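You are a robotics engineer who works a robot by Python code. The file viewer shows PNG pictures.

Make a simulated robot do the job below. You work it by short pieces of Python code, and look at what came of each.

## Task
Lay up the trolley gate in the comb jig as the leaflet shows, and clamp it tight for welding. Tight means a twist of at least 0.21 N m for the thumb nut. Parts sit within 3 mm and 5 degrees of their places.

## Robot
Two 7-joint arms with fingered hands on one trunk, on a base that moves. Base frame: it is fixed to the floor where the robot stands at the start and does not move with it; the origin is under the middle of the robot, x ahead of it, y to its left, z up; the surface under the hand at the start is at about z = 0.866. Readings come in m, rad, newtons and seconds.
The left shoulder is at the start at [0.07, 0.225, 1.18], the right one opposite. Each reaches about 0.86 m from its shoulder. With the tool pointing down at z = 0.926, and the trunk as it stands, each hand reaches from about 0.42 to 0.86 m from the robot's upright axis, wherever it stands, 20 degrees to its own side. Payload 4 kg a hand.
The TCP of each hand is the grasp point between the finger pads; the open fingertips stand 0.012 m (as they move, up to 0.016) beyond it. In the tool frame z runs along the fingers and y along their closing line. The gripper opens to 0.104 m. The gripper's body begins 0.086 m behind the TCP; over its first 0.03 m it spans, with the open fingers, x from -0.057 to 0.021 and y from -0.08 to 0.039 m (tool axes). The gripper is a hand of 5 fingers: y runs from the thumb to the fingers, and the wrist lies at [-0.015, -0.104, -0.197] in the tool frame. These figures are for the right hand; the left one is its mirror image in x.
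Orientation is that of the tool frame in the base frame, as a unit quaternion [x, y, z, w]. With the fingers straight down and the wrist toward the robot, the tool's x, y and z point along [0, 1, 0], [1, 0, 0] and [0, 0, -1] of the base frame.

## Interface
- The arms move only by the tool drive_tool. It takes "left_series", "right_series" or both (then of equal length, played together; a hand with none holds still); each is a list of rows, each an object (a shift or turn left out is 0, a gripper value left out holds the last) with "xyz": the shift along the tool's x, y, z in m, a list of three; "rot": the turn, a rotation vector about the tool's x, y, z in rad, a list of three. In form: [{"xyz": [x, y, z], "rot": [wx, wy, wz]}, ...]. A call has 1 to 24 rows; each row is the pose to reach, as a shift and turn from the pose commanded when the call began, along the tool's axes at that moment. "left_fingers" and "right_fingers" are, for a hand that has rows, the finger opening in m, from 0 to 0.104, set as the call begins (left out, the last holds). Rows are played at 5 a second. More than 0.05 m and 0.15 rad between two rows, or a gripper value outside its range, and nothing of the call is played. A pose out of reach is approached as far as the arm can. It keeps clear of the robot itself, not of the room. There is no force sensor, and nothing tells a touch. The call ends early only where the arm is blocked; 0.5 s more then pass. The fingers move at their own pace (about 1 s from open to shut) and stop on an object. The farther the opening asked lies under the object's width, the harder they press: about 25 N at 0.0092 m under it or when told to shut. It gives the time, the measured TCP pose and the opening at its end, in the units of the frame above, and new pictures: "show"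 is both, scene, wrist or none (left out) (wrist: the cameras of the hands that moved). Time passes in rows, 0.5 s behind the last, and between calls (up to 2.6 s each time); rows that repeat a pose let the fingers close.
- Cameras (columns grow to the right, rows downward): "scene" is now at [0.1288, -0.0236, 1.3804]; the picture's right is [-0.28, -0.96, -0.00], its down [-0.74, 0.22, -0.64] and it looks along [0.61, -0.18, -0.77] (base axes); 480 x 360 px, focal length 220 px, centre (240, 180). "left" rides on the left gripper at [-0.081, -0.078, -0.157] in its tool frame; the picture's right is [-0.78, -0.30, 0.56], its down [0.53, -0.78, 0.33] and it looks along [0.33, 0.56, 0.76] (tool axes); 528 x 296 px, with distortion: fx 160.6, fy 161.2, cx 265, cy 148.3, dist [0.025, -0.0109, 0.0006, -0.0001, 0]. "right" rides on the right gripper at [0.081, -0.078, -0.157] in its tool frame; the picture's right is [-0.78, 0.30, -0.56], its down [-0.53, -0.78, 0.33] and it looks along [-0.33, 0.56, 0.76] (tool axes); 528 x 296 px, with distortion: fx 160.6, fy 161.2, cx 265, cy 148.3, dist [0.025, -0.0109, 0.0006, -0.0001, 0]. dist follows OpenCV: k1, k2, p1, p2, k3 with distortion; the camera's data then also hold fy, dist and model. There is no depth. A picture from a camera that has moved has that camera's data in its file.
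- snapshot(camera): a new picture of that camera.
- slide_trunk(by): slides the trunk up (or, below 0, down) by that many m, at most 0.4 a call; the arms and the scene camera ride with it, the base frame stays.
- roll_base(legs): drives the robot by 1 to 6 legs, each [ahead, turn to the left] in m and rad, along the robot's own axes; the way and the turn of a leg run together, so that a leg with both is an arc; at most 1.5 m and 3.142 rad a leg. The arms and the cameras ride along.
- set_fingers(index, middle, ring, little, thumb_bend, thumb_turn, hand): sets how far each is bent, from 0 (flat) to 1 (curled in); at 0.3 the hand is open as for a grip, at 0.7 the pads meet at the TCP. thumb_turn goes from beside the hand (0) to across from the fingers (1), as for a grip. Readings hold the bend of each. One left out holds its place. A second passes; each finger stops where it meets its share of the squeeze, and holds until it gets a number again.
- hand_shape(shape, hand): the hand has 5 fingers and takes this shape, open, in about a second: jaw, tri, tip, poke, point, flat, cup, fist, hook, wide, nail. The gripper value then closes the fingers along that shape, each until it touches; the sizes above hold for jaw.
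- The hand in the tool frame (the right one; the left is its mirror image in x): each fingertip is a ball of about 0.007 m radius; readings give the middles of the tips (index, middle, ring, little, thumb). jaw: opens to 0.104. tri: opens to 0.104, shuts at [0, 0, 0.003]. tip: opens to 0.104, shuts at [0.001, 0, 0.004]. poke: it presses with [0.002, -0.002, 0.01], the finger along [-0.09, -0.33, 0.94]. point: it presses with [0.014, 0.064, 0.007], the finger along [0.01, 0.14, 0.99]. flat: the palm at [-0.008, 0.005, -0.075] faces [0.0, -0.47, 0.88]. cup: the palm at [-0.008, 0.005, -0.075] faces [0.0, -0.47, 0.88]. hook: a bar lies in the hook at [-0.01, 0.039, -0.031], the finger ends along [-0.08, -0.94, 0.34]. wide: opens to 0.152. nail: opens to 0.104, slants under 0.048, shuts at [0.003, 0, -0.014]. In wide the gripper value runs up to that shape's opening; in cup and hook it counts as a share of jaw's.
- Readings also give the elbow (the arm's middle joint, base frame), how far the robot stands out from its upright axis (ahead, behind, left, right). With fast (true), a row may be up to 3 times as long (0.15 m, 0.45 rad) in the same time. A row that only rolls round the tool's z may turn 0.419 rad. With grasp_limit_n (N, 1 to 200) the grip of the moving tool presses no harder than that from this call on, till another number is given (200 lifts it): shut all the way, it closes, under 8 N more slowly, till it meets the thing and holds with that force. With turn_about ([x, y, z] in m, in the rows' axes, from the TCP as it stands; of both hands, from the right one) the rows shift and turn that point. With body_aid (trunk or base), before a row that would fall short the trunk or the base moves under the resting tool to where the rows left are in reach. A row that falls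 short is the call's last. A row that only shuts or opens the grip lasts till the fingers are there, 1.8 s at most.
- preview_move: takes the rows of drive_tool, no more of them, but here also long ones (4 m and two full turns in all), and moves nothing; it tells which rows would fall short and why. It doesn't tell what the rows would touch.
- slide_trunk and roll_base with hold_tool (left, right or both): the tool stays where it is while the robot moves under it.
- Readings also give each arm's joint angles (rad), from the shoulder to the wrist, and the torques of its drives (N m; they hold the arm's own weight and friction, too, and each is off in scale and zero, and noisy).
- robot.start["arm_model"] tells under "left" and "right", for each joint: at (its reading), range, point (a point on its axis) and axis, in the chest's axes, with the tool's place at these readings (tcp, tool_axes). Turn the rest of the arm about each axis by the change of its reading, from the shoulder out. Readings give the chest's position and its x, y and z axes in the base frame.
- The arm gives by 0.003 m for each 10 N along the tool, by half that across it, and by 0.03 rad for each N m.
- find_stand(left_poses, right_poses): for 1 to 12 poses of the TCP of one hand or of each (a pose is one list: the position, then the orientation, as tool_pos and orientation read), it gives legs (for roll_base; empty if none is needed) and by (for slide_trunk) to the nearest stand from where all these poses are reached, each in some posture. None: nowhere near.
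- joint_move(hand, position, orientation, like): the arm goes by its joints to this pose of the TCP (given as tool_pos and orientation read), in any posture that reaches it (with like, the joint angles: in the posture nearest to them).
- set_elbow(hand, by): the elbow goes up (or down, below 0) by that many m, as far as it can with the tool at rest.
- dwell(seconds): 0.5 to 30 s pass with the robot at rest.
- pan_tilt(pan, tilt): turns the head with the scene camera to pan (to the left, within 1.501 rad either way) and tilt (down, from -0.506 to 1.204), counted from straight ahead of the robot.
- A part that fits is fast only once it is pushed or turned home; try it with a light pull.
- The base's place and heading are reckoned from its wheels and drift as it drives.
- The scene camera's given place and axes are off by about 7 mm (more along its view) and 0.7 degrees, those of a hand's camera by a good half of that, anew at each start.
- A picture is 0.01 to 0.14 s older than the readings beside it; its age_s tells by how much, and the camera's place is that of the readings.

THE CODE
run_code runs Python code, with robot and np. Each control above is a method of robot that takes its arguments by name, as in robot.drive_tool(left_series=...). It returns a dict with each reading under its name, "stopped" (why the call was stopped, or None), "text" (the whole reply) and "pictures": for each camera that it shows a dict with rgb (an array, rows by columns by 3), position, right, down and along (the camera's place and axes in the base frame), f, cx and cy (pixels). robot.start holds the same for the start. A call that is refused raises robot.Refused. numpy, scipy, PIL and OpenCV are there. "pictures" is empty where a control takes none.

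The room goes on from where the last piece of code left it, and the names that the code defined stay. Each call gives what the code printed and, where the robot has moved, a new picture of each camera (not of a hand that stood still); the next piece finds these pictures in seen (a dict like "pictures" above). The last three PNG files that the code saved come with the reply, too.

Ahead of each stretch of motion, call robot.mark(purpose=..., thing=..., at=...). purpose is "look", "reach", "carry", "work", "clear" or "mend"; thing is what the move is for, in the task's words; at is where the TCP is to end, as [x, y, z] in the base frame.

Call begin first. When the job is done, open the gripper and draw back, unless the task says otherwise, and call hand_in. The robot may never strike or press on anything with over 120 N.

Request:
begin()

```text
The code runs in /workdir/runs/start0.
t: 0.0
left_tool_pos: [0.61, -0.0152, 1.1991]
left_orientation: [0.707, 0.707, 0.0, 0.0]
left_finger_gap: 0.1038
left_shape: jaw
left_bend: [0.3, 0.3, 0.3, 0.3, 0.3, 0.97]
left_fingertips: [[-0.0059, 0.0581, 0.0025], [0.0104, 0.0599, 0.0036], [0.0287, 0.0603, 0.0], [0.0426, 0.0562, -0.0191], [-0.0007, -0.0591, 0.001]]
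left_joint angles: [1.545, -0.024, -0.756, 1.288, 0.606, -1.965, 0.805]
left_joint torques: [19.15, 0.52, 3.6, 2.6, -0.11, 0.61, -0.04]
left_elbow: [0.4005, 0.2063, 1.183]
right_tool_pos: [0.4485, -0.3711, 1.1664]
right_orientation: [0.708, 0.707, 0.0, 0.0]
right_finger_gap: 0.1037
right_shape: jaw
right_bend: [0.3, 0.3, 0.3, 0.3, 0.3, 0.97]
right_fingertips: [[0.0063, 0.0583, 0.0031], [-0.0111, 0.0586, 0.0037], [-0.0274, 0.0601, 0.0003], [-0.0436, 0.0567, -0.0185], [0.0002, -0.059, 0.0014]]
right_joint angles: [0.129, 1.969, 0.246, 2.053, 1.754, -1.152, 0.593]
right_joint torques: [5.68, 11.59, 7.42, -1.85, -0.34, 0.61, 0.1]
right_elbow: [0.0686, -0.5278, 1.315]
trunk travel left (down, up): [-0.675, 0.265]
robot x, y, heading: [0.0017, 0.0008, 0.001]
stands out: [0.687, 0.27, 0.308, 0.606]
chest position: [0.0003, -0.0009, 1.1798]
chest axes: [[1.0, 0.0, -0.0002], [0.0, 1.0, 0.0002], [0.0002, -0.0002, 1.0]]
head pan, tilt: [-0.29, 0.878]
at 0 s; pictures: scene, right, left
```

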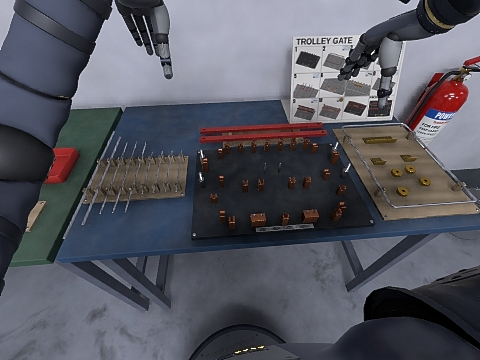

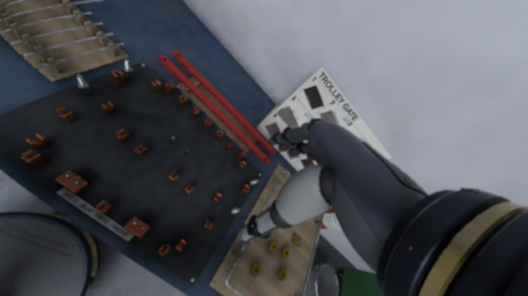

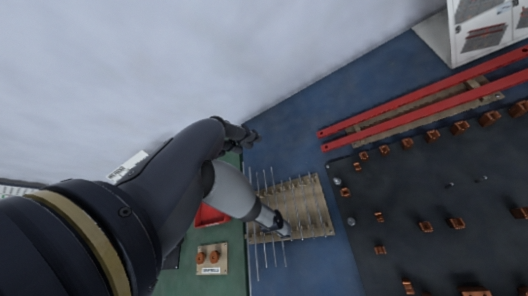

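```python
from PIL import Image
import cv2
print(robot.start.keys())
P=robot.start['pictures']
for k,v in P.items():
    print(k,{a:(b if a!='rgb' else b.shape) for a,b in v.items()})
def save(rgb,name,box=None,s=3):
    im=Image.fromarray(rgb)
    if box: im=im.crop(box)
    im=im.resize((int(im.width*s),int(im.height*s)),Image.LANCZOS)
    im.save(name)
save(P['scene']['rgb'],'a.png',(280,25,410,130),9)
save(P['scene']['rgb'],'b.png',(180,110,480,250),5)
save(P['scene']['rgb'],'c.png',(50,110,230,250),6)
print(robot.start['arm_model'])
```

```text
dict_keys(['stopped', 'text', 't', 'left_tool_pos', 'left_orientation', 'left_finger_gap', 'left_shape', 'left_bend', 'left_fingertips', 'left_joint angles', 'left_joint torques', 'left_elbow', 'right_tool_pos', 'right_orientation', 'right_finger_gap', 'right_shape', 'right_bend', 'right_fingertips', 'right_joint angles', 'right_joint torques', 'right_elbow', 'trunk travel left (down, up)', 'robot x, y, heading', 'stands out', 'chest position', 'chest axes', 'head pan, tilt', 'pictures', 'arm_model'])
scene {'position': array([ 0.1288, -0.0236,  1.3804]), 'right': array([-2.849e-01, -9.586e-01, -1.000e-04]), 'down': array([-0.7376,  0.2193, -0.6387]), 'along': array([ 0.6122, -0.1819, -0.7695]), 'f': 220.4, 'cx': 240.0, 'cy': 180.0, 'age_s': 0.023, 'rgb': (360, 480, 3)}
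right {'position': array([ 0.3704, -0.2887,  1.3238]), 'right': array([ 0.2969, -0.7761,  0.5563]), 'down': array([-0.7763, -0.5355, -0.3327]), 'along': array([ 0.5562, -0.333 , -0.7614]), 'f': 160.6, 'cx': 265.0, 'cy': 148.3, 'fy': 161.2, 'dist': array([ 0.025 , -0.0109,  0.0006, -0.0001,  0.    ]), 'model': 'radial', 'age_s': 0.039, 'rgb': (296, 528, 3)}
left {'position': array([ 0.5335, -0.097 ,  1.3547]), 'right': array([-0.2971, -0.7766, -0.5555]), 'down': array([-0.7768,  0.5349, -0.3324]), 'along': array([ 0.5553,  0.3329, -0.7622]), 'f': 160.6, 'cx': 265.0, 'cy': 148.3, 'fy': 161.2, 'dist': array([ 0.025 , -0.0109,  0.0006, -0.0001,  0.    ]), 'model': 'radial', 'age_s': 0.017, 'rgb': (296, 528, 3)}
{'left': {'at': [1.54427, -0.02443, -0.75573, 1.28858, 0.60528, -1.96489, 0.80495], 'range': [[-1.15192, 2.96706], [-0.40143, 2.56563], [-2.56563, 2.56563], [0.03491, 2.51327], [-2.86234, 2.86234], [-2.00713, 2.00713], [-3.00197, 3.00197]], 'point': [[0.0698, 0.1552, 0.0001], [0.0698, 0.2252, 0.0], [0.1687, 0.2228, -0.0026], [0.3996, 0.2034, 0.0059], [0.4466, 0.1408, 0.07], [0.5058, 0.0006, 0.2158], [0.5389, 0.0006, 0.1719]], 'axis': [[0.0, -1.0, 0.0002], [0.0263, 0.0002, 0.9997], [-0.9994, 0.0245, 0.0263], [-0.0359, -0.7277, -0.685], [-0.2806, 0.6652, -0.6919], [-0.5752, -0.6936, -0.4336], [-0.6017, -0.0003, 0.7987]], 'slides': [False, False, False, False, False, False, False], 'tcp': [0.6102, -0.0144, 0.0186], 'tool_axes': [[-0.0008, 1.0, -0.0002], [1.0, 0.0008, -0.0001], [-0.0001, -0.0002, -1.0]]}, 'right': {'at': [0.12863, 1.96821, 0.24696, 2.05198, 1.7544, -1.15157, 0.59341], 'range': [[-1.15192, 2.96706], [-0.40143, 2.56563], [-2.56563, 2.56563], [0.03491, 2.51327], [-2.86234, 2.86234], [-2.00713, 2.00713], [-3.00197, 3.00197]], 'point': [[0.0698, -0.1548, 0.0001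], [0.0698, -0.2248, 0.0001], [0.0649, -0.3161, 0.0381], [0.0721, -0.5272, 0.1338], [0.1641, -0.492, 0.1568], [0.3432, -0.3843, 0.1843], [0.3764, -0.3844, 0.1404]], 'axis': [[0.0, -1.0, 0.0002], [-0.9917, 0.0, -0.1284], [-0.0497, -0.922, 0.3839], [-0.3572, 0.3754, 0.8553], [0.8498, 0.5106, 0.1308], [0.4463, -0.8291, 0.3368], [0.6021, -0.0003, -0.7984]], 'slides': [False, False, False, False, False, False, False], 'tcp': [0.4478, -0.3694, -0.0129], 'tool_axes': [[0.0002, 1.0, -0.0002], [1.0, -0.0002, 0.0003], [0.0003, -0.0002, -1.0]]}}
at 0 s; pictures: a.png, b.png, c.png
```

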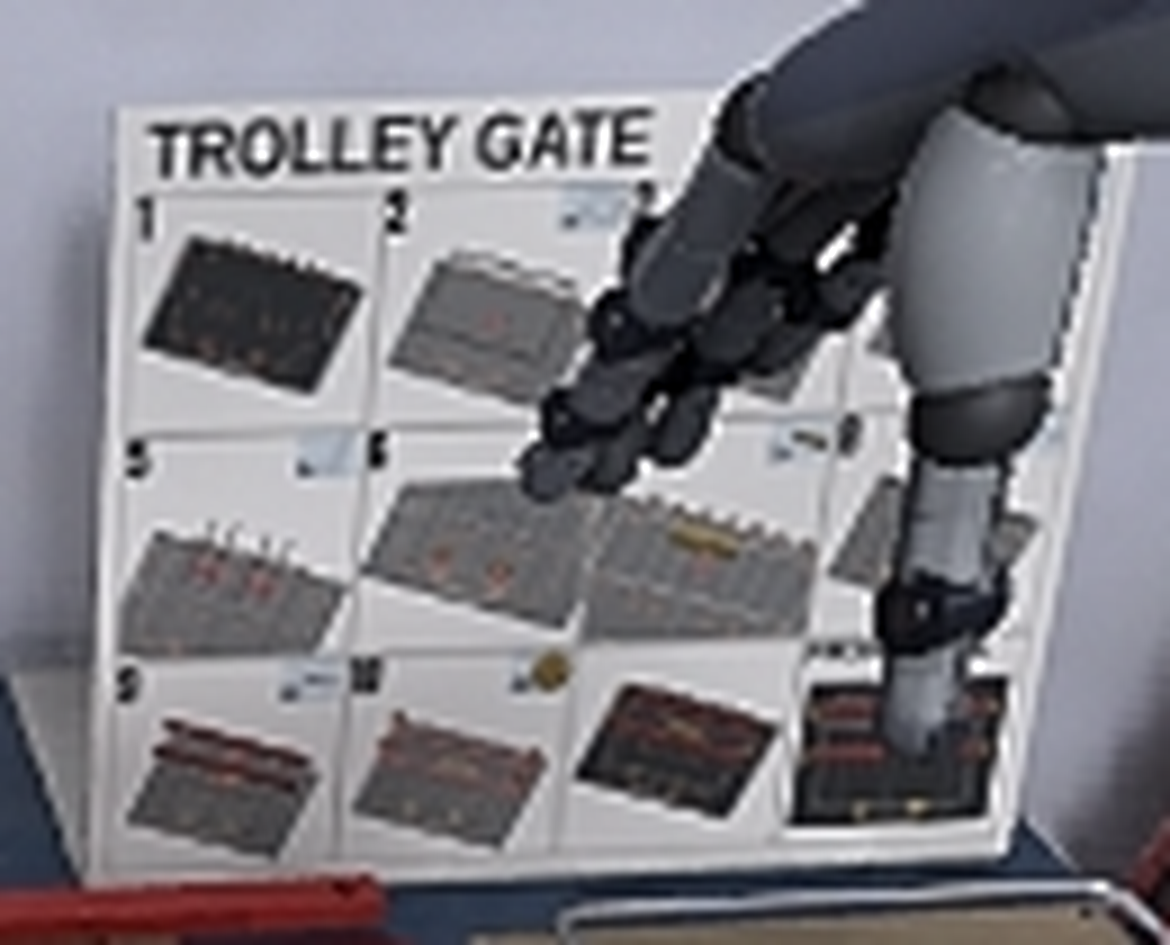

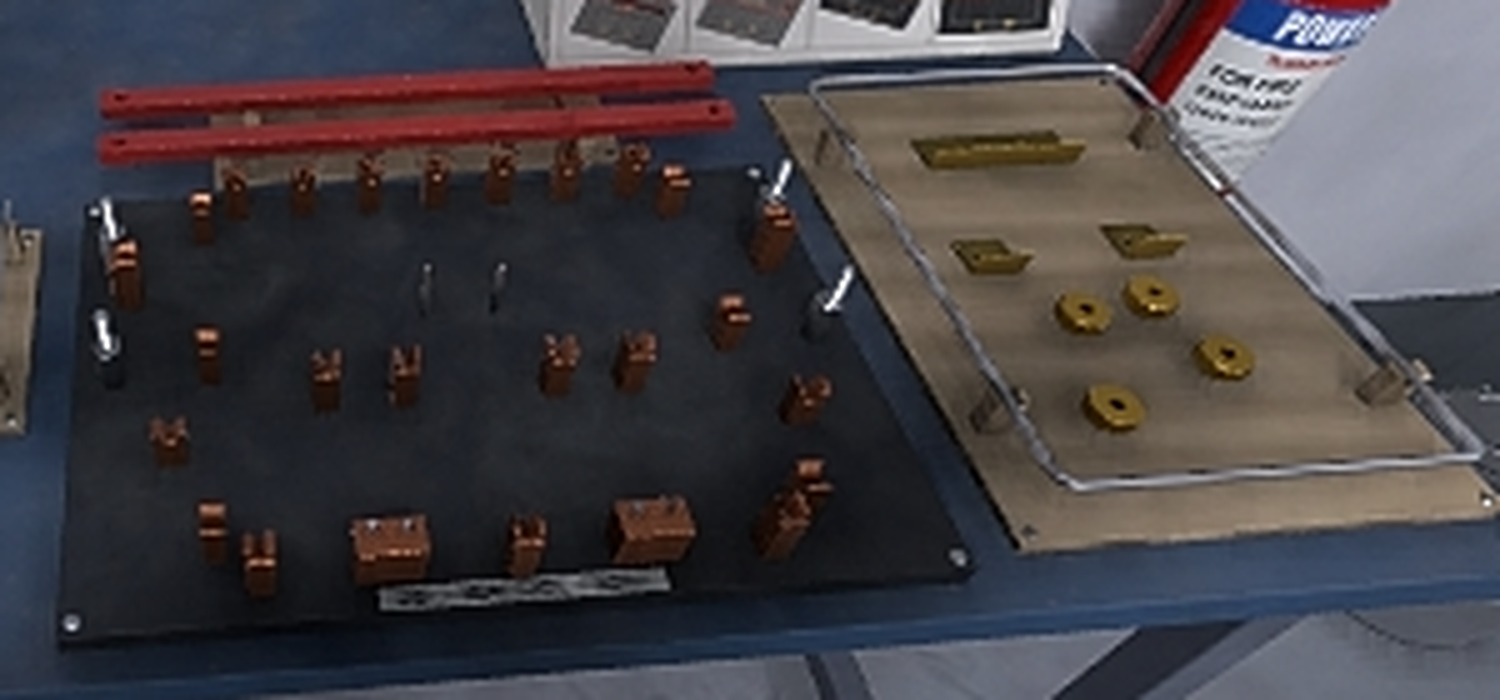

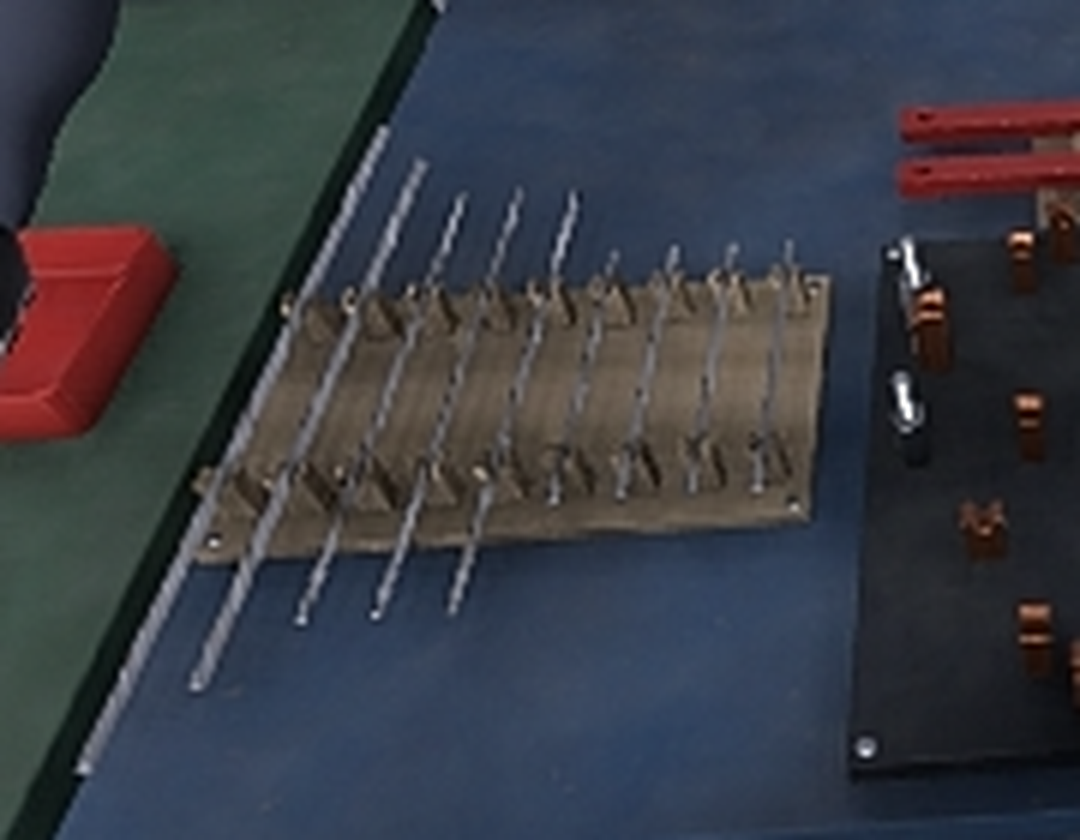

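```python
from scipy.spatial.transform import Rotation as Rot
np.set_printoptions(precision=4,suppress=True,linewidth=150)
def Kof(c):
    return np.array([[c['f'],0,c['cx']],[0,c.get('fy',c['f']),c['cy']],[0,0,1.]])
def Rof(c):
    R=np.array([c['right'],c['down'],c['along']]).T
    u,s,vt=np.linalg.svd(R); return u@vt
def ray(c,u,v):
    d=c.get('dist',np.zeros(5))
    p=cv2.undistortPoints(np.array([[[u,v]]],float),Kof(c),np.array(d,float)).ravel()
    r=Rof(c)@np.array([p[0],p[1],1]); return r/np.linalg.norm(r)
def onz(c,u,v,z):
    r=ray(c,u,v); o=np.array(c['position']); return o+r*(z-o[2])/r[2]
def proj(c,X):
    X=np.atleast_2d(np.array(X,float))
    Xc=(X-np.array(c['position']))@Rof(c)
    p,_=cv2.projectPoints(Xc.reshape(-1,1,3),np.zeros(3),np.zeros(3),Kof(c),np.array(c.get('dist',np.zeros(5)),float))
    return p.reshape(-1,2)
def tri(obs):
    A=np.zeros((3,3));b=np.zeros(3)
    for c,u,v in obs:
        r=ray(c,u,v);M=np.eye(3)-np.outer(r,r);A+=M;b+=M@np.array(c['position'])
    X=np.linalg.solve(A,b)
    return X,[np.round(proj(c,X)[0]-[u,v],1) for c,u,v in obs]
S=P['scene']
for n,(u,v) in dict(jigFL=(192,239),jigFR=(374,224.5),jigBL=(197,150),jigBR=(333,143.5),leafL=(289,123),leafR=(392,120),tabFL=(55,262),tabBL=(125,107),tabBR=(282,100),trayFL=(384,220),trayFR=(480,212),trayBL=(332,129),rackFL=(82,203),rackFR=(185,197),rackBR=(188,156)).items():
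    print(n,onz(S,u,v,0.866))
save(P['left']['rgb'],'a.png',(230,0,528,296),4)
save(P['right']['rgb'],'b.png',(0,0,400,296),4)
```

```text
jigFL [0.3896 0.0232 0.866 ]
jigFR [ 0.2949 -0.436   0.866 ]
jigBL [ 0.7078 -0.0422  0.866 ]
jigBR [ 0.6047 -0.5062  0.866 ]
leafL [ 0.7584 -0.4081  0.866 ]
leafR [ 0.6612 -0.8031  0.866 ]
tabFL [0.4235 0.3362 0.866 ]
tabBL [1.0556 0.2029 0.866 ]
tabBR [ 0.9187 -0.4485  0.866 ]
trayFL [ 0.2986 -0.47    0.866 ]
trayFR [ 0.2451 -0.7358  0.866 ]
trayBL [ 0.6781 -0.5471  0.866 ]
rackFL [0.5838 0.3014 0.866 ]
rackFR [0.5224 0.023  0.866 ]
rackBR [ 0.6872 -0.0086  0.866 ]
at 0 s; pictures: a.png, b.png
```

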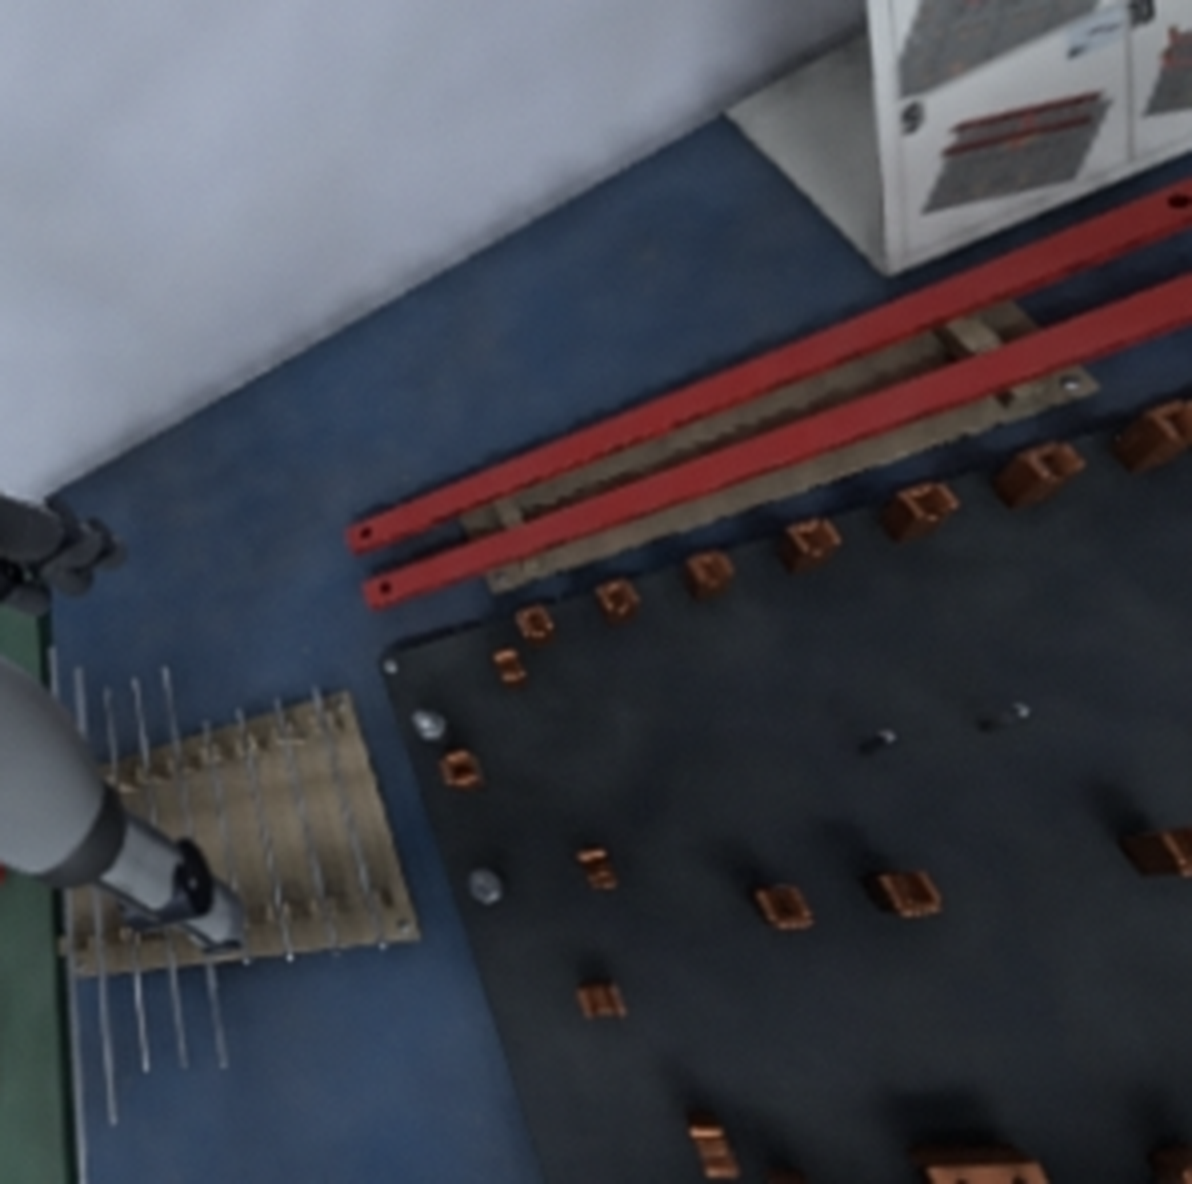

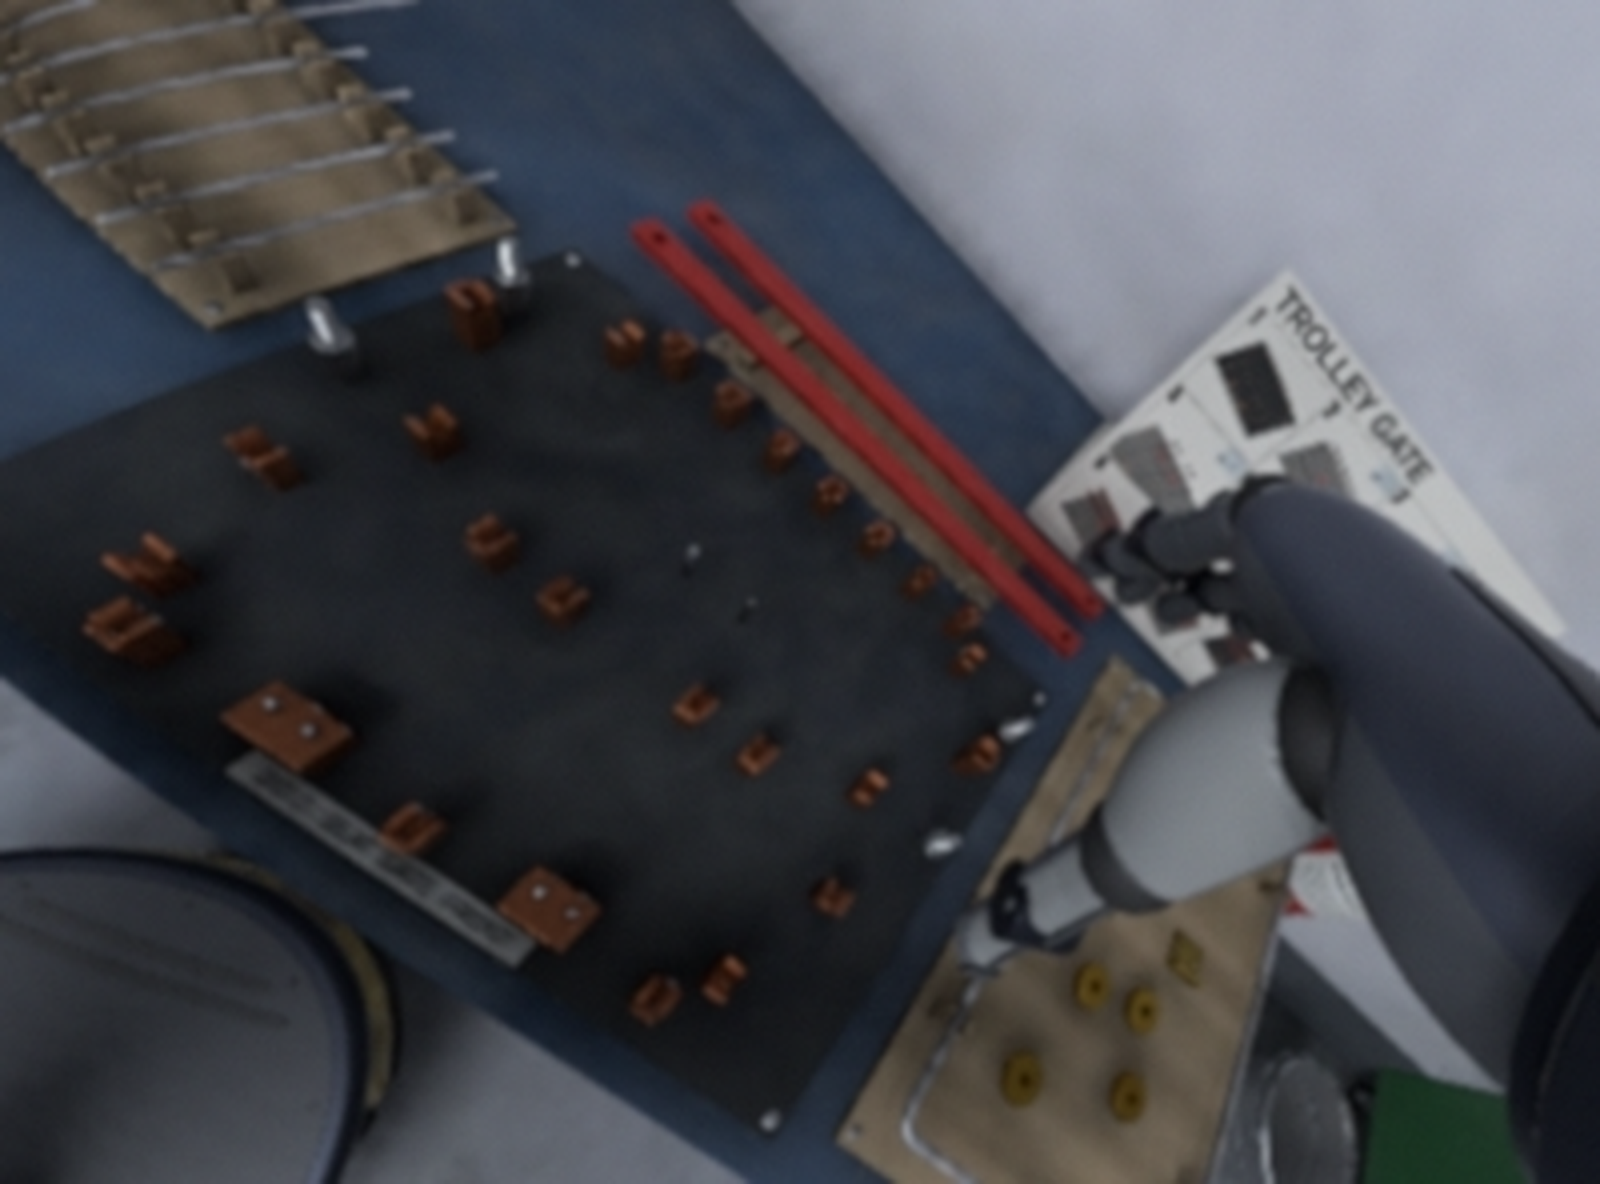

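```python
L0=P['left'];R0=P['right']
print('leafTL',tri([(S,293,36.5),(R0,322,67.5)]))
print('leafBL',tri([(S,289.3,123),(R0,257,128),(L0,452,68)]))
print('screwBL',tri([(S,199,152.5),(R0,143,65),(L0,327.5,166.5)]))
print('screwBR',tri([(S,330.8,144.6),(R0,259.8,174.5)]))
print('screwFR',tri([(S,371.6,221.4),(R0,192.3,280)]))
print('studBL',tri([(S,201,150.5),(R0,126.5,60.5)]))
print('bar1 L',tri([(S,204,129.6),(R0,178,54.3),(L0,321.3,133.3)]))
print('bar2 L',tri([(S,203.8,138.6),(R0,164.5,59.3),(L0,326.3,147)]))
print('pinL',tri([(S,265.5,163.5),(R0,173.3,137.8),(L0,451.5,184.3)]))
print('pinR',tri([(S,280.3,163.2),(R0,188,151),(L0,485,177.8)]))
import inspect
print([m for m in dir(robot) if not m.startswith('_')])
```

```text
leafTL (array([ 0.9928, -0.4913,  1.0841]), [array([-0.1, -0.6]), array([-0.4,  0.5])])
leafBL (array([ 0.7784, -0.4301,  0.8483]), [array([ 1.9, -0.2]), array([-0.5, -0.7]), array([-2.3,  1. ])])
screwBL (array([ 0.7068, -0.0487,  0.8561]), [array([ 0.3, -0.6]), array([0.3, 0.9]), array([-0.9,  0.5])])
screwBR (array([ 0.6101, -0.5089,  0.854 ]), [array([1. , 0.4]), array([-0.3, -1. ])])
screwFR (array([ 0.3011, -0.4345,  0.8711]), [array([1.2, 0.2]), array([-0.4, -1.4])])
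studBL (array([ 0.6483, -0.0515,  0.9151]), [array([-0.2, -0.3]), array([0. , 0.5])])
bar1 L (array([ 0.8063, -0.0873,  0.8728]), [array([ 0.4, -0.7]), array([0.1, 1.1]), array([-1. ,  0.6])])
bar2 L (array([ 0.7561, -0.0769,  0.8727]), [array([ 0.4, -0.8]), array([0.3, 1.2]), array([-1.1,  0.7])])
pinL (array([ 0.5473, -0.2308,  0.9021]), [array([0.9, 0.3]), array([-0. , -0.8]), array([-0.9,  0.3])])
pinR (array([ 0.5371, -0.2755,  0.9004]), [array([1.2, 0.3]), array([-0.1, -0.9]), array([-1.3,  0.3])])
['Refused', 'start']
at 0 s; pictures: none, as the robot has not moved
```

```python
from scipy.optimize import least_squares, minimize
AM=robot.start['arm_model']
def fk(hand,q,full=False):
    m=AM[hand];R=np.eye(3);t=np.zeros(3);pts=[]
    for i in range(7):
        a=np.array(m['axis'][i]);a/=np.linalg.norm(a);p=np.array(m['point'][i])
        pts.append(R@p+t)
        Ri=Rot.from_rotvec(a*(q[i]-m['at'][i])).as_matrix()
        t=R@(p-Ri@p)+t;R=R@Ri
    tcp=R@np.array(m['tcp'])+t
    Rt=R@np.array(m['tool_axes']).T
    return (tcp,Rt,np.array(pts)) if full else (tcp,Rt)
print(fk('right',robot.start['right_joint angles'],True))
def ik(hand,pos,Rm,q0,chest=np.array([0,0,1.18]),Rc=np.eye(3),w=0.01):
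    m=AM[hand];lo,hi=np.array(m['range']).T
    pl=Rc.T@(np.array(pos)-chest);Rl=Rc.T@Rm
    q0=np.clip(q0,lo+0.021,hi-0.021)
    def f(q):
        p,R=fk(hand,q)
        return np.r_[(p-pl)*10,Rot.from_matrix(Rl.T@R).as_rotvec()*2,w*(q-q0)]
    r=least_squares(f,q0,bounds=(lo+0.02,hi-0.02),max_nfev=60)
    p,R=fk(hand,r.x)
    return r.x,np.linalg.norm(p-pl),np.linalg.norm(Rot.from_matrix(Rl.T@R).as_rotvec())
# table frame
a=onz(S,55,262,0.85);b=onz(S,470,227,0.85)
print(a,b,np.degrees(np.arctan2(*(b-a)[[0,1]])))
a=onz(S,125,107,0.85);b=onz(S,282,100,0.85)
print(a,b)
th=np.radians(-12.0);U=np.array([np.cos(th),np.sin(th),0]);V=np.array([-np.sin(th),np.cos(th),0]);Z=np.array([0,0,1.])
RT=np.array([U,V,Z]).T
for n,(u,v) in dict(tabFL=(55,262),tabFR=(470,227),tabBL=(125,107),tabBR=(282,100),leafL=(289,123),leafR=(392,120)).items():
    print(n,onz(S,u,v,0.85)@RT)
bl=onz(S,289,123,0.85);br=onz(S,392,120,0.85)
r=ray(S,293,36.5)
for k in np.arange(0.8,1.05,0.03): print((S['position']+k*r)@RT)
```

```text
(array([ 0.4475, -0.3695, -0.0132]), array([[-0.0003,  1.    , -0.0008],
       [ 1.    ,  0.0003, -0.0021],
       [-0.0021, -0.0008, -1.    ]]), array([[ 0.0698, -0.1548,  0.0001],
       [ 0.0698, -0.2248,  0.0001],
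       [ 0.0649, -0.3161,  0.0382],
       [ 0.072 , -0.5271,  0.134 ],
       [ 0.164 , -0.4918,  0.1569],
       [ 0.3431, -0.384 ,  0.1841],
       [ 0.3763, -0.3842,  0.1402]]))
[0.4327 0.3474 0.85  ] [ 0.2211 -0.6885  0.85  ] -168.45551121036945
[1.0844 0.2099 0.85  ] [ 0.9433 -0.4617  0.85  ]
tabFL [0.351  0.4297 0.85  ]
tabFR [ 0.3594 -0.6275  0.85  ]
tabBL [1.0171 0.4308 0.85  ]
tabBR [ 1.0186 -0.2555  0.85  ]
leafL [ 0.8483 -0.2491  0.85  ]
leafR [ 0.835  -0.6683  0.85  ]
[ 0.865  -0.2133  1.148 ]
[ 0.8925 -0.2214  1.1392]
[ 0.92   -0.2296  1.1305]
[ 0.9476 -0.2377  1.1218]
[ 0.9751 -0.2458  1.1131]
[ 1.0026 -0.254   1.1044]
[ 1.0302 -0.2621  1.0957]
[ 1.0577 -0.2702  1.0869]
[ 1.0852 -0.2784  1.0782]
at 0 s; pictures: none, as the robot has not moved
```

```python
def T2B(p): return RT@np.array(p,float)
def B2T(p): return np.array(p,float)@RT
def quatR(q): return Rot.from_quat(q).as_matrix()
CAM0={}
for h in ('left','right'):
    Rt=quatR(robot.start[h+'_orientation']);c=P[h]
    CAM0[h]=(Rt.T@(c['position']-np.array(robot.start[h+'_tool_pos'])),Rt.T@Rof(c))
    print(h,CAM0[h])
def camof(h,pos,Rm):
    c=dict(P[h]);c['position']=pos+Rm@CAM0[h][0];Rc=Rm@CAM0[h][1]
    c['right'],c['down'],c['along']=Rc.T;return c
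maskR=np.zeros((296,528),np.uint8)
cv2.fillPoly(maskR,[np.array([(268,135),(285,125),(315,117),(340,125),(420,180),(440,190),(527,205),(527,295),(375,295),(378,280),(330,215),(290,228),(270,240),(240,245),(240,228),(275,200),(312,168),(290,160)])],1)
from scipy.ndimage import distance_transform_edt, map_coordinates
free=np.pad(1-maskR,200);SD=distance_transform_edt(free)-distance_transform_edt(1-free)
LO=T2B([0.845,-0.25,0.85]);LR=-V;LU=T2B([0.5,0,0.866]);LN=T2B([-0.866,0,0.5])
handpts=np.array([[x,y,z] for x in(-0.058,0.024) for y in(-0.068,0.074) for z in(-0.129,0.011)]+[[0.11,-0.06,-0.14],[0.1,-0.1,-0.18],[0.1,-0.05,-0.17]])
def evalview(pos,Rm,box):
    c=camof('right',pos,Rm)
    g=np.array([[a,b] for a in np.linspace(box[0],box[1],4) for b in np.linspace(box[2],box[3],4)])
    X=LO+g[:,:1]*LR+g[:,1:]*LU
    Xc=(X-c['position'])@Rof(c)
    def pr(X):
        Xc=(X-c['position'])@Rof(c);zz=np.maximum(Xc[:,2:],0.01);return Xc[:,:2]/zz*160.6+[265,148]
    p=pr(X);J=np.stack([pr(X+LR*0.001)-p,pr(X+LU*0.001)-p],2)
    res=np.linalg.svd(J,compute_uv=False)[:,1]
    marg=np.minimum.reduce([p[:,0],527-p[:,0],p[:,1],295-p[:,1],map_coordinates(SD,[p[:,1]+200,p[:,0]+200],order=1,mode='nearest')])
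    H=pos+handpts@Rm.T
    cl=min(((H-LO)@LN).min(),H[:,2].min()-0.92)
    return res,marg,cl
def bestview(box,q0s,chestz=1.18):
    m=AM['right'];lo,hi=np.array(m['range']).T;out=[]
    def cost(q):
        p,R=fk('right',q);p=p+[0,0,chestz]
        res,marg,cl=evalview(p,R,box)
        return -np.log(res+1e-3).mean()*0.5-0.5*np.log(res.min()+1e-3)+0.002*(np.minimum(marg-2,0)**2).sum()+2000*min(cl-0.04,0)**2+0.01*((q-m['at'])**2).sum()+5*min(q[3]-0.45,0)**2
    for q0 in q0s:
        r=minimize(cost,q0,bounds=list(zip(lo+0.1,hi-0.1)),method='SLSQP',options=dict(maxiter=60))
        out.append((r.fun,r.x))
    out.sort(key=lambda a:a[0]);q=out[0][1];p,R=fk('right',q);p=p+[0,0,chestz];res,marg,cl=evalview(p,R,box)
    print(box,'q',q,'p',B2T(p),'res',res.min().round(2),res.mean().round(2),'marg',marg.min().round(1),'cl',round(cl,3));print(RT.T@R)
    return q,p,R
qR=np.array(robot.start['right_joint angles'])
Rd=np.array([[0,1,0],[1,0,0],[0,0,-1.]])
q0s=[]
for yaw in(-0.3,-0.9):
    R_=Rot.from_rotvec([0,0,yaw]).as_matrix()@Rot.from_rotvec([0,-0.7,0]).as_matrix()@Rd
    q0s.append(ik('right',T2B([0.75,-0.55,1.08]),R_,qR)[0])
import time;t0=time.time()
views=[bestview(b,q0s) for b in [(0.01,0.41,0.0,0.26),(0.01,0.22,0.0,0.26),(0.2,0.41,0.0,0.26)]]
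print(time.time()-t0)
```

```text
left (array([-0.0818, -0.0765, -0.1556]), array([[-0.7766,  0.5349,  0.3328],
       [-0.2971, -0.7768,  0.5553],
       [ 0.5555,  0.3324,  0.7622]]))
right (array([ 0.0823, -0.0782, -0.1574]), array([[-0.7757, -0.5366, -0.3323],
       [ 0.298 , -0.7755,  0.5566],
       [-0.5563,  0.3327,  0.7614]]))
(0.01, 0.41, 0.0, 0.26) q [ 0.4449  1.2206 -0.092   0.9996  1.4895 -0.4655  0.1402] p [ 0.7413 -0.5943  1.0286] res 0.38 0.53 marg 1.7 cl 0.04
[[ 0.2539  0.7237  0.6417]
 [ 0.8306 -0.5031  0.2388]
 [ 0.4957  0.4723 -0.7288]]
(0.01, 0.22, 0.0, 0.26) q [ 1.2433  1.0019 -1.0338  0.5882  1.8002 -0.3898 -0.2346] p [ 0.8475 -0.5075  1.0212] res 0.58 0.72 marg 4.6 cl 0.039
[[ 0.1502  0.8045  0.5747]
 [ 0.9369 -0.3014  0.1771]
 [ 0.3157  0.5118 -0.799 ]]
(0.2, 0.41, 0.0, 0.26) q [ 0.803   1.0986 -0.2292  0.6826  1.066  -0.3629  0.1804] p [ 0.7671 -0.6759  1.0274] res 0.47 0.68 marg 1.8 cl 0.04
[[ 0.4479  0.5906  0.6712]
 [ 0.8218 -0.5676 -0.049 ]
 [ 0.3521  0.5736 -0.7396]]
1.8367798328399658
at 0 s; pictures: none, as the robot has not moved
```

```python
from scipy.spatial.transform import Slerp
import pickle
IM=[]   # all pictures
def logpics(pics,tag,r=None):
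    for k,c in pics.items():
        c=dict(c);c['cam']=k;c['tag']=tag;c['id']=len(IM)
        if r is not None and k!='scene' and k+'_tool_pos' in r:
            c['tp']=np.array(r[k+'_tool_pos']);c['tR']=quatR(r[k+'_orientation'])
        IM.append(c)
    return [c['id'] for c in IM[len(IM)-len(pics):]] if pics else []
logpics(P,'start',robot.start)
ST=dict(robot.start)
CMD={h:(np.array(ST[h+'_tool_pos']),quatR(ST[h+'_orientation'])) for h in('left','right')}
CMD['left']=(np.array([0.6102,-0.0146,1.1988]),Rd.copy());CMD['right']=(np.array([0.448,-0.370,1.1668]),Rd.copy())
def meas(h): return np.array(ST[h+'_tool_pos']),quatR(ST[h+'_orientation'])
def rv(Ra,Rb): return Rot.from_matrix(Ra.T@Rb).as_rotvec()
def densify(start,wps,n=40,blend=0.0):
    pts=[start]+list(wps);P_=[];R_=[]
    for (p0,Ra),(p1,Rb) in zip(pts[:-1],pts[1:]):
        w=rv(Ra,Rb)
        for s in np.arange(n)/n:
            P_.append(p0+(p1-p0)*s);R_.append(Ra@Rot.from_rotvec(w*s).as_matrix())
    P_.append(pts[-1][0]);R_.append(pts[-1][1])
    return np.array(P_),np.array(R_)
def timeparam(paths,step,rstep,ease=True,nmin=1):
    # paths: list of (P,R) with equal length; returns sample indices
    cost=np.zeros(len(paths[0][0])-1)
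    for P_,R_ in paths:
        d=np.linalg.norm(np.diff(P_,axis=0),axis=1)/step
        a=np.linalg.norm((Rot.from_matrix(R_[:-1]).inv()*Rot.from_matrix(R_[1:])).as_rotvec(),axis=1)/rstep
        cost=np.maximum(cost,np.maximum(d,a))
    s=np.r_[0,np.cumsum(cost+1e-9)];L=s[-1]
    n=max(nmin,int(np.ceil(L)))
    w=np.ones(n)
    if ease and L>1.5:
        n=max(nmin,int(np.ceil(L+1)));w=np.ones(n);w[0]=0.55;w[-1]=0.45
    tt=np.cumsum(w)/w.sum()*L
    return np.interp(tt,s,np.arange(len(s)))
def sample(path,idx):
    P_,R_=path;k=np.arange(len(P_))
    pp=np.stack([np.interp(idx,k,P_[:,i]) for i in range(3)],1)
    RR=Slerp(k,Rot.from_matrix(R_))(np.clip(idx,0,k[-1])).as_matrix()
    return list(zip(pp,RR))
def rows_of(h,poses,base=None):
    p0,Ra=base or CMD[h]
    return [dict(xyz=[float(x) for x in Ra.T@(p-p0)],rot=[float(x) for x in rv(Ra,R)]) for p,R in poses]
def upd(r,tag=''):
    global ST
    ST=dict(ST);ST.update({k:v for k,v in r.items()})
    ids=logpics(r.get('pictures',{}),tag,ST)
    return ids
def status(h):
    p,R=meas(h);pc,Rc=CMD[h]
    print(f"{h[0].upper()} t={ST['t']} T={B2T(p)} err_mm={np.round(B2T(p-pc)*1000,1)} rot={np.round(B2T(Rot.from_matrix(R@Rc.T).as_rotvec()),3)} gap={ST[h+'_finger_gap']} q={ST[h+'_joint angles']}")
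def play(poses,fingers=None,show='none',tag='',quiet=False,**kw):
    # poses: dict hand->list of poses
    n=len(next(iter(poses.values())));fingers=fingers or {};k=0
    nch=int(np.ceil(n/24));size=int(np.ceil(n/nch))
    while k<n:
        a=dict(kw)
        for h in poses:
            a[h+'_series']=rows_of(h,poses[h][k:k+size])
            if k==0 and fingers.get(h) is not None: a[h+'_fingers']=float(fingers[h])
        last=k+size>=n
        if last and show!='none': a['show']=show
        r=robot.drive_tool(**a)
        ids=upd(r,tag)
        for h in poses: CMD[h]=poses[h][min(k+size,n)-1]
        if r['stopped']:
            print('STOPPED',r['stopped']);print(r['text'][:600]);break
        k+=size
    if not quiet:
        for h in poses: status(h)
        if ids: print('pics',[(i,IM[i]['cam']) for i in ids])
    return r
def plan(wps,step=0.042,rstep=0.135,ease=True,nmin=1):
    paths={h:densify(CMD[h],w) for h,w in wps.items()}
    idx=timeparam(list(paths.values()),step,rstep,ease,nmin)
    return {h:sample(paths[h],idx) for h in paths}
def go(h,wps,fingers=None,show='none',step=0.042,rstep=0.135,tag='',ease=True,nmin=1,**kw):
    return play(plan({h:wps},step,rstep,ease,nmin),{h:fingers},show,tag,**kw)
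def prev(h,wps):
    ps=plan({h:wps})[h]
    if len(ps)>24: ps=[ps[int(round(i))] for i in np.linspace(0,len(ps)-1,24)]
    r=robot.preview_move(**{h+'_series':rows_of(h,ps)});print(r['text'][:900]);return r
def snap(cam,tag=''):
    r=robot.snapshot(camera=cam);ids=upd(r,tag);return IM[ids[0]]
def mark(purpose,thing,at): robot.mark(purpose=purpose,thing=thing,at=[float(x) for x in at])
q,p,R_=views[0]
r=prev('right',[(p,R_)])
```

```text
every row is in reach
right fingertips at the last pose, as now bent (base frame): [[0.641, -0.767, 1.057], [0.635, -0.781, 1.048], [0.625, -0.794, 1.043], [0.605, -0.806, 1.048], [0.567, -0.697, 0.999]]
at 0 s; pictures: scene
```

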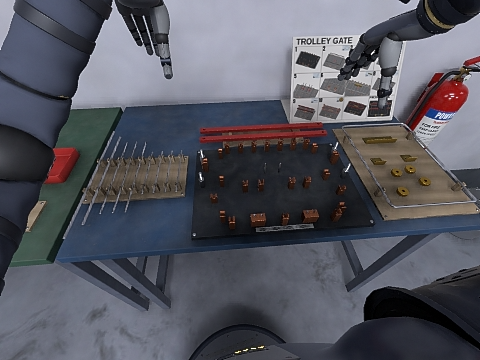

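```python
mark('look','leaflet',p)
r=go('right',[(p,R_)],show='both',tag='leaf1')
print(r['text'])
def avgsnap(cam,n=6,tag=''):
    cs=[robot.snapshot(camera=cam) for i in range(n)]
    ids=upd(cs[-1],tag);c=IM[ids[0]]
    c['avg']=np.mean([x['pictures'][cam]['rgb'].astype(float) for x in cs],0)
    print([np.abs(x['pictures'][cam]['rgb']-c['avg']).mean().round(2) for x in cs],[x.get('t') for x in cs])
    return c
c=avgsnap('right',4,'leaf1')
def rect(c,O,ex,ey,w,h,s,name=None,img=None):
    xs=np.arange(0,w,1/s);ys=np.arange(h,0,-1/s)
    X=O+xs[None,:,None]*ex+ys[:,None,None]*ey
    p=proj(c,X.reshape(-1,3)).reshape(len(ys),len(xs),2).astype(np.float32)
    im=img if img is not None else c.get('avg',c['rgb'])
    o=cv2.remap(im.astype(np.float32),p[...,0]-0.5,p[...,1]-0.5,cv2.INTER_LANCZOS4)
    o=np.clip(o,0,255).astype(np.uint8)
    if name: Image.fromarray(o).save(name)
    return o
o=rect(c,LO-0.03*LR-0.03*LU,LR,LU,0.48,0.35,3000,'a.png')
```

```text
R t=2.8 T=[ 0.7426 -0.5941  1.0267] err_mm=[ 1.4  0.2 -1.9] rot=[-0.003  0.003 -0.001] gap=0.1036 q=[0.658, 1.37, -0.609, 1.0, 1.817, -0.293, 0.112]
pics [(3, 'scene'), (4, 'right')]
t: 2.8
left_tool_pos: [0.6096, -0.015, 1.1994]
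left_orientation: [0.706, 0.708, 0.0, 0.0]
left_finger_gap: 0.1038
left_shape: jaw
left_bend: [0.3, 0.3, 0.3, 0.3, 0.3, 0.97]
left_fingertips: [[-0.0059, 0.0581, 0.0025], [0.0104, 0.0599, 0.0036], [0.0287, 0.0603, 0.0], [0.0426, 0.0562, -0.0191], [-0.0007, -0.0591, 0.001]]
left_joint angles: [1.545, -0.024, -0.756, 1.288, 0.606, -1.965, 0.805]
left_joint torques: [19.41, 0.22, 3.54, 2.49, -0.11, 0.62, -0.05]
left_elbow: [0.4005, 0.2063, 1.183]
right_tool_pos: [0.6029, -0.7355, 1.0267]
right_orientation: [0.836, 0.408, 0.349, 0.112]
right_finger_gap: 0.1036
right_shape: jaw
right_bend: [0.3, 0.3, 0.3, 0.3, 0.3, 0.97]
right_fingertips: [[0.0063, 0.0583, 0.0031], [-0.0111, 0.0586, 0.0037], [-0.0274, 0.0601, 0.0003], [-0.0436, 0.0567, -0.0185], [0.0002, -0.059, 0.0014]]
right_joint angles: [0.658, 1.37, -0.609, 1.0, 1.817, -0.293, 0.112]
right_joint torques: [8.17, 14.64, 7.14, 2.84, 0.14, 0.85, -0.01]
right_elbow: [0.131, -0.5446, 1.1283]
right joints allow a turn about the tool's z of: [0.0, 0.0]
trunk travel left (down, up): [-0.675, 0.265]
robot x, y, heading: [0.0017, 0.0008, 0.001]
stands out: [0.686, 0.27, 0.308, 0.816]
chest position: [-0.0001, -0.0007, 1.1795]
chest axes: [[1.0, 0.0, 0.0001], [0.0, 1.0, 0.0], [-0.0001, 0.0, 1.0]]
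head pan, tilt: [-0.29, 0.878]
[np.float64(2.92), np.float64(5.0), np.float64(0.99), np.float64(8.82)] [None, None, None, None]
at 3 s; pictures: scene, right, a.png
```

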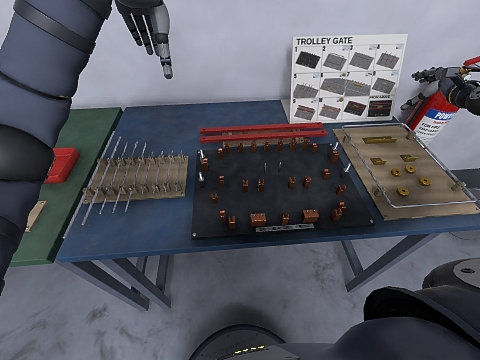

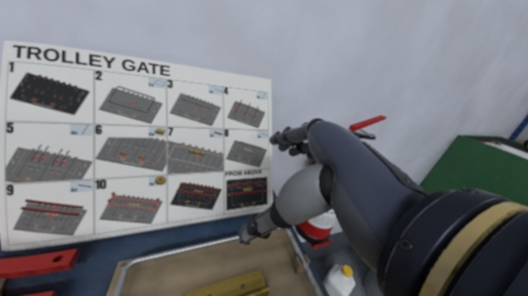

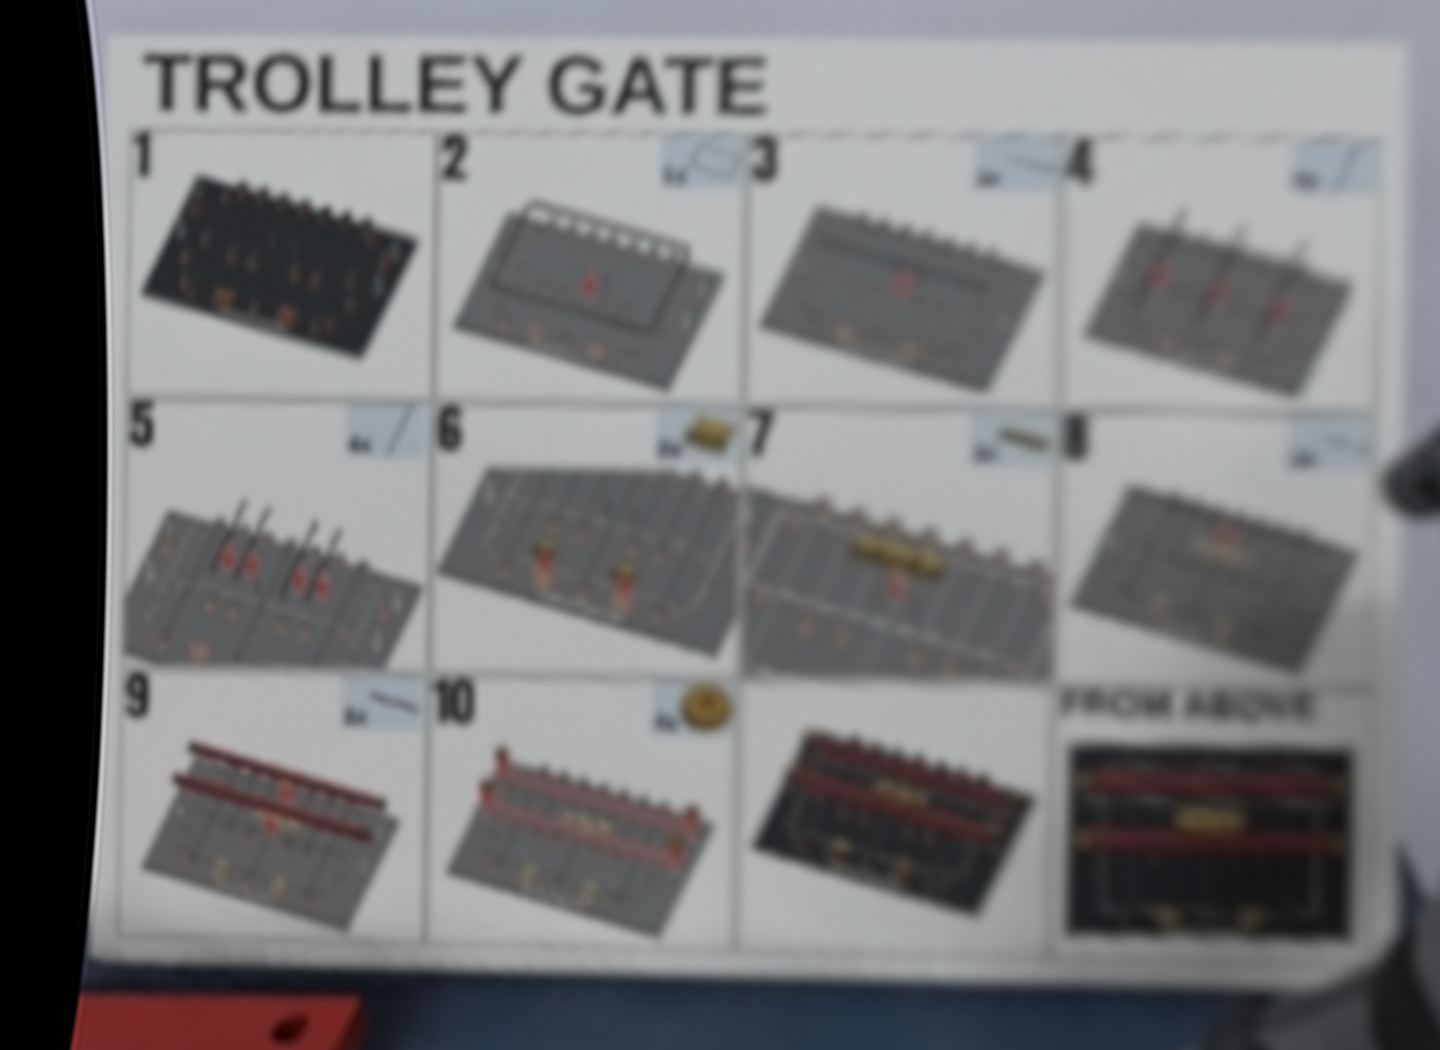

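```python
S1=IM[3];C1=IM[4]
save(S1['rgb'],'a.png',(285,28,415,128),10)
save(C1['rgb'],'b.png',(80,215,330,296),6)
for n,a,b in [('TL',(293,36.5),(3.8,41)),('TR',(407.5,34),(272,79)),('BL',(289.3,123),(1,250)),('BR',(392,120),(272,215))]:
    X,e=tri([(S1,*a),(C1,*b)]);print(n,B2T(X),e)
qn=np.array(ST['right_joint angles'])
def evalview(pos,Rm,box,_f=evalview):
    res,marg,cl=_f(pos,Rm,box);return res,marg,cl+0.015
v2=[bestview(b,[qn,views[1][0],views[2][0]]) for b in [(0.12,0.31,0.03,0.185),(0.12,0.30,0.11,0.185),(0.22,0.41,0.02,0.09),(0.12,0.41,0.02,0.185)]]
```

```text
TL [ 0.9981 -0.2535  1.1113] [array([ 0.5, -1.8]), array([-0.5,  3.7])]
TR [ 1.0071 -0.6889  1.1078] [array([ 2.9, -2.4]), array([-2.8,  3. ])]
BL [ 0.8458 -0.2494  0.8518] [array([-0. , -0.1]), array([0.1, 0.1])]
BR [ 0.8267 -0.6691  0.8508] [array([1.3, 1. ]), array([-2.2, -1.9])]
(0.12, 0.31, 0.03, 0.185) q [ 1.0469  0.871  -0.2479  0.4569  1.3675 -0.3267 -0.4239] p [ 0.8439 -0.5785  1.0136] res 0.6 0.81 marg 1.6 cl 0.04
[[ 0.281   0.6584  0.6982]
 [ 0.903  -0.4278  0.04  ]
 [ 0.325   0.6192 -0.7148]]
(0.12, 0.3, 0.11, 0.185) q [ 0.936   0.8229 -0.1226  0.5581  0.9707 -0.126   0.1385] p [ 0.8513 -0.5801  1.0257] res 0.65 0.9 marg 0.4 cl 0.041
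[[ 0.3287  0.4566  0.8268]
 [ 0.7874 -0.6159  0.027 ]
 [ 0.5215  0.6421 -0.5619]]
(0.22, 0.41, 0.02, 0.09) q [ 0.7362  0.9996 -0.1091  0.6512  1.4591 -0.1275 -0.3736] p [ 0.7861 -0.6633  1.019 ] res 0.53 0.77 marg 1.5 cl 0.04
[[ 0.3816  0.4951  0.7806]
 [ 0.8695 -0.4787 -0.1215]
 [ 0.3135  0.7251 -0.6131]]
(0.12, 0.41, 0.02, 0.185) q [ 0.8383  1.0972 -0.3773  0.6313  1.6678 -0.3307 -0.1776] p [ 0.784  -0.6355  1.0175] res 0.45 0.65 marg 1.6 cl 0.039
[[ 0.3167  0.617   0.7205]
 [ 0.8073 -0.5741  0.1368]
 [ 0.498   0.5383 -0.6799]]
at 3 s; pictures: a.png, b.png
```

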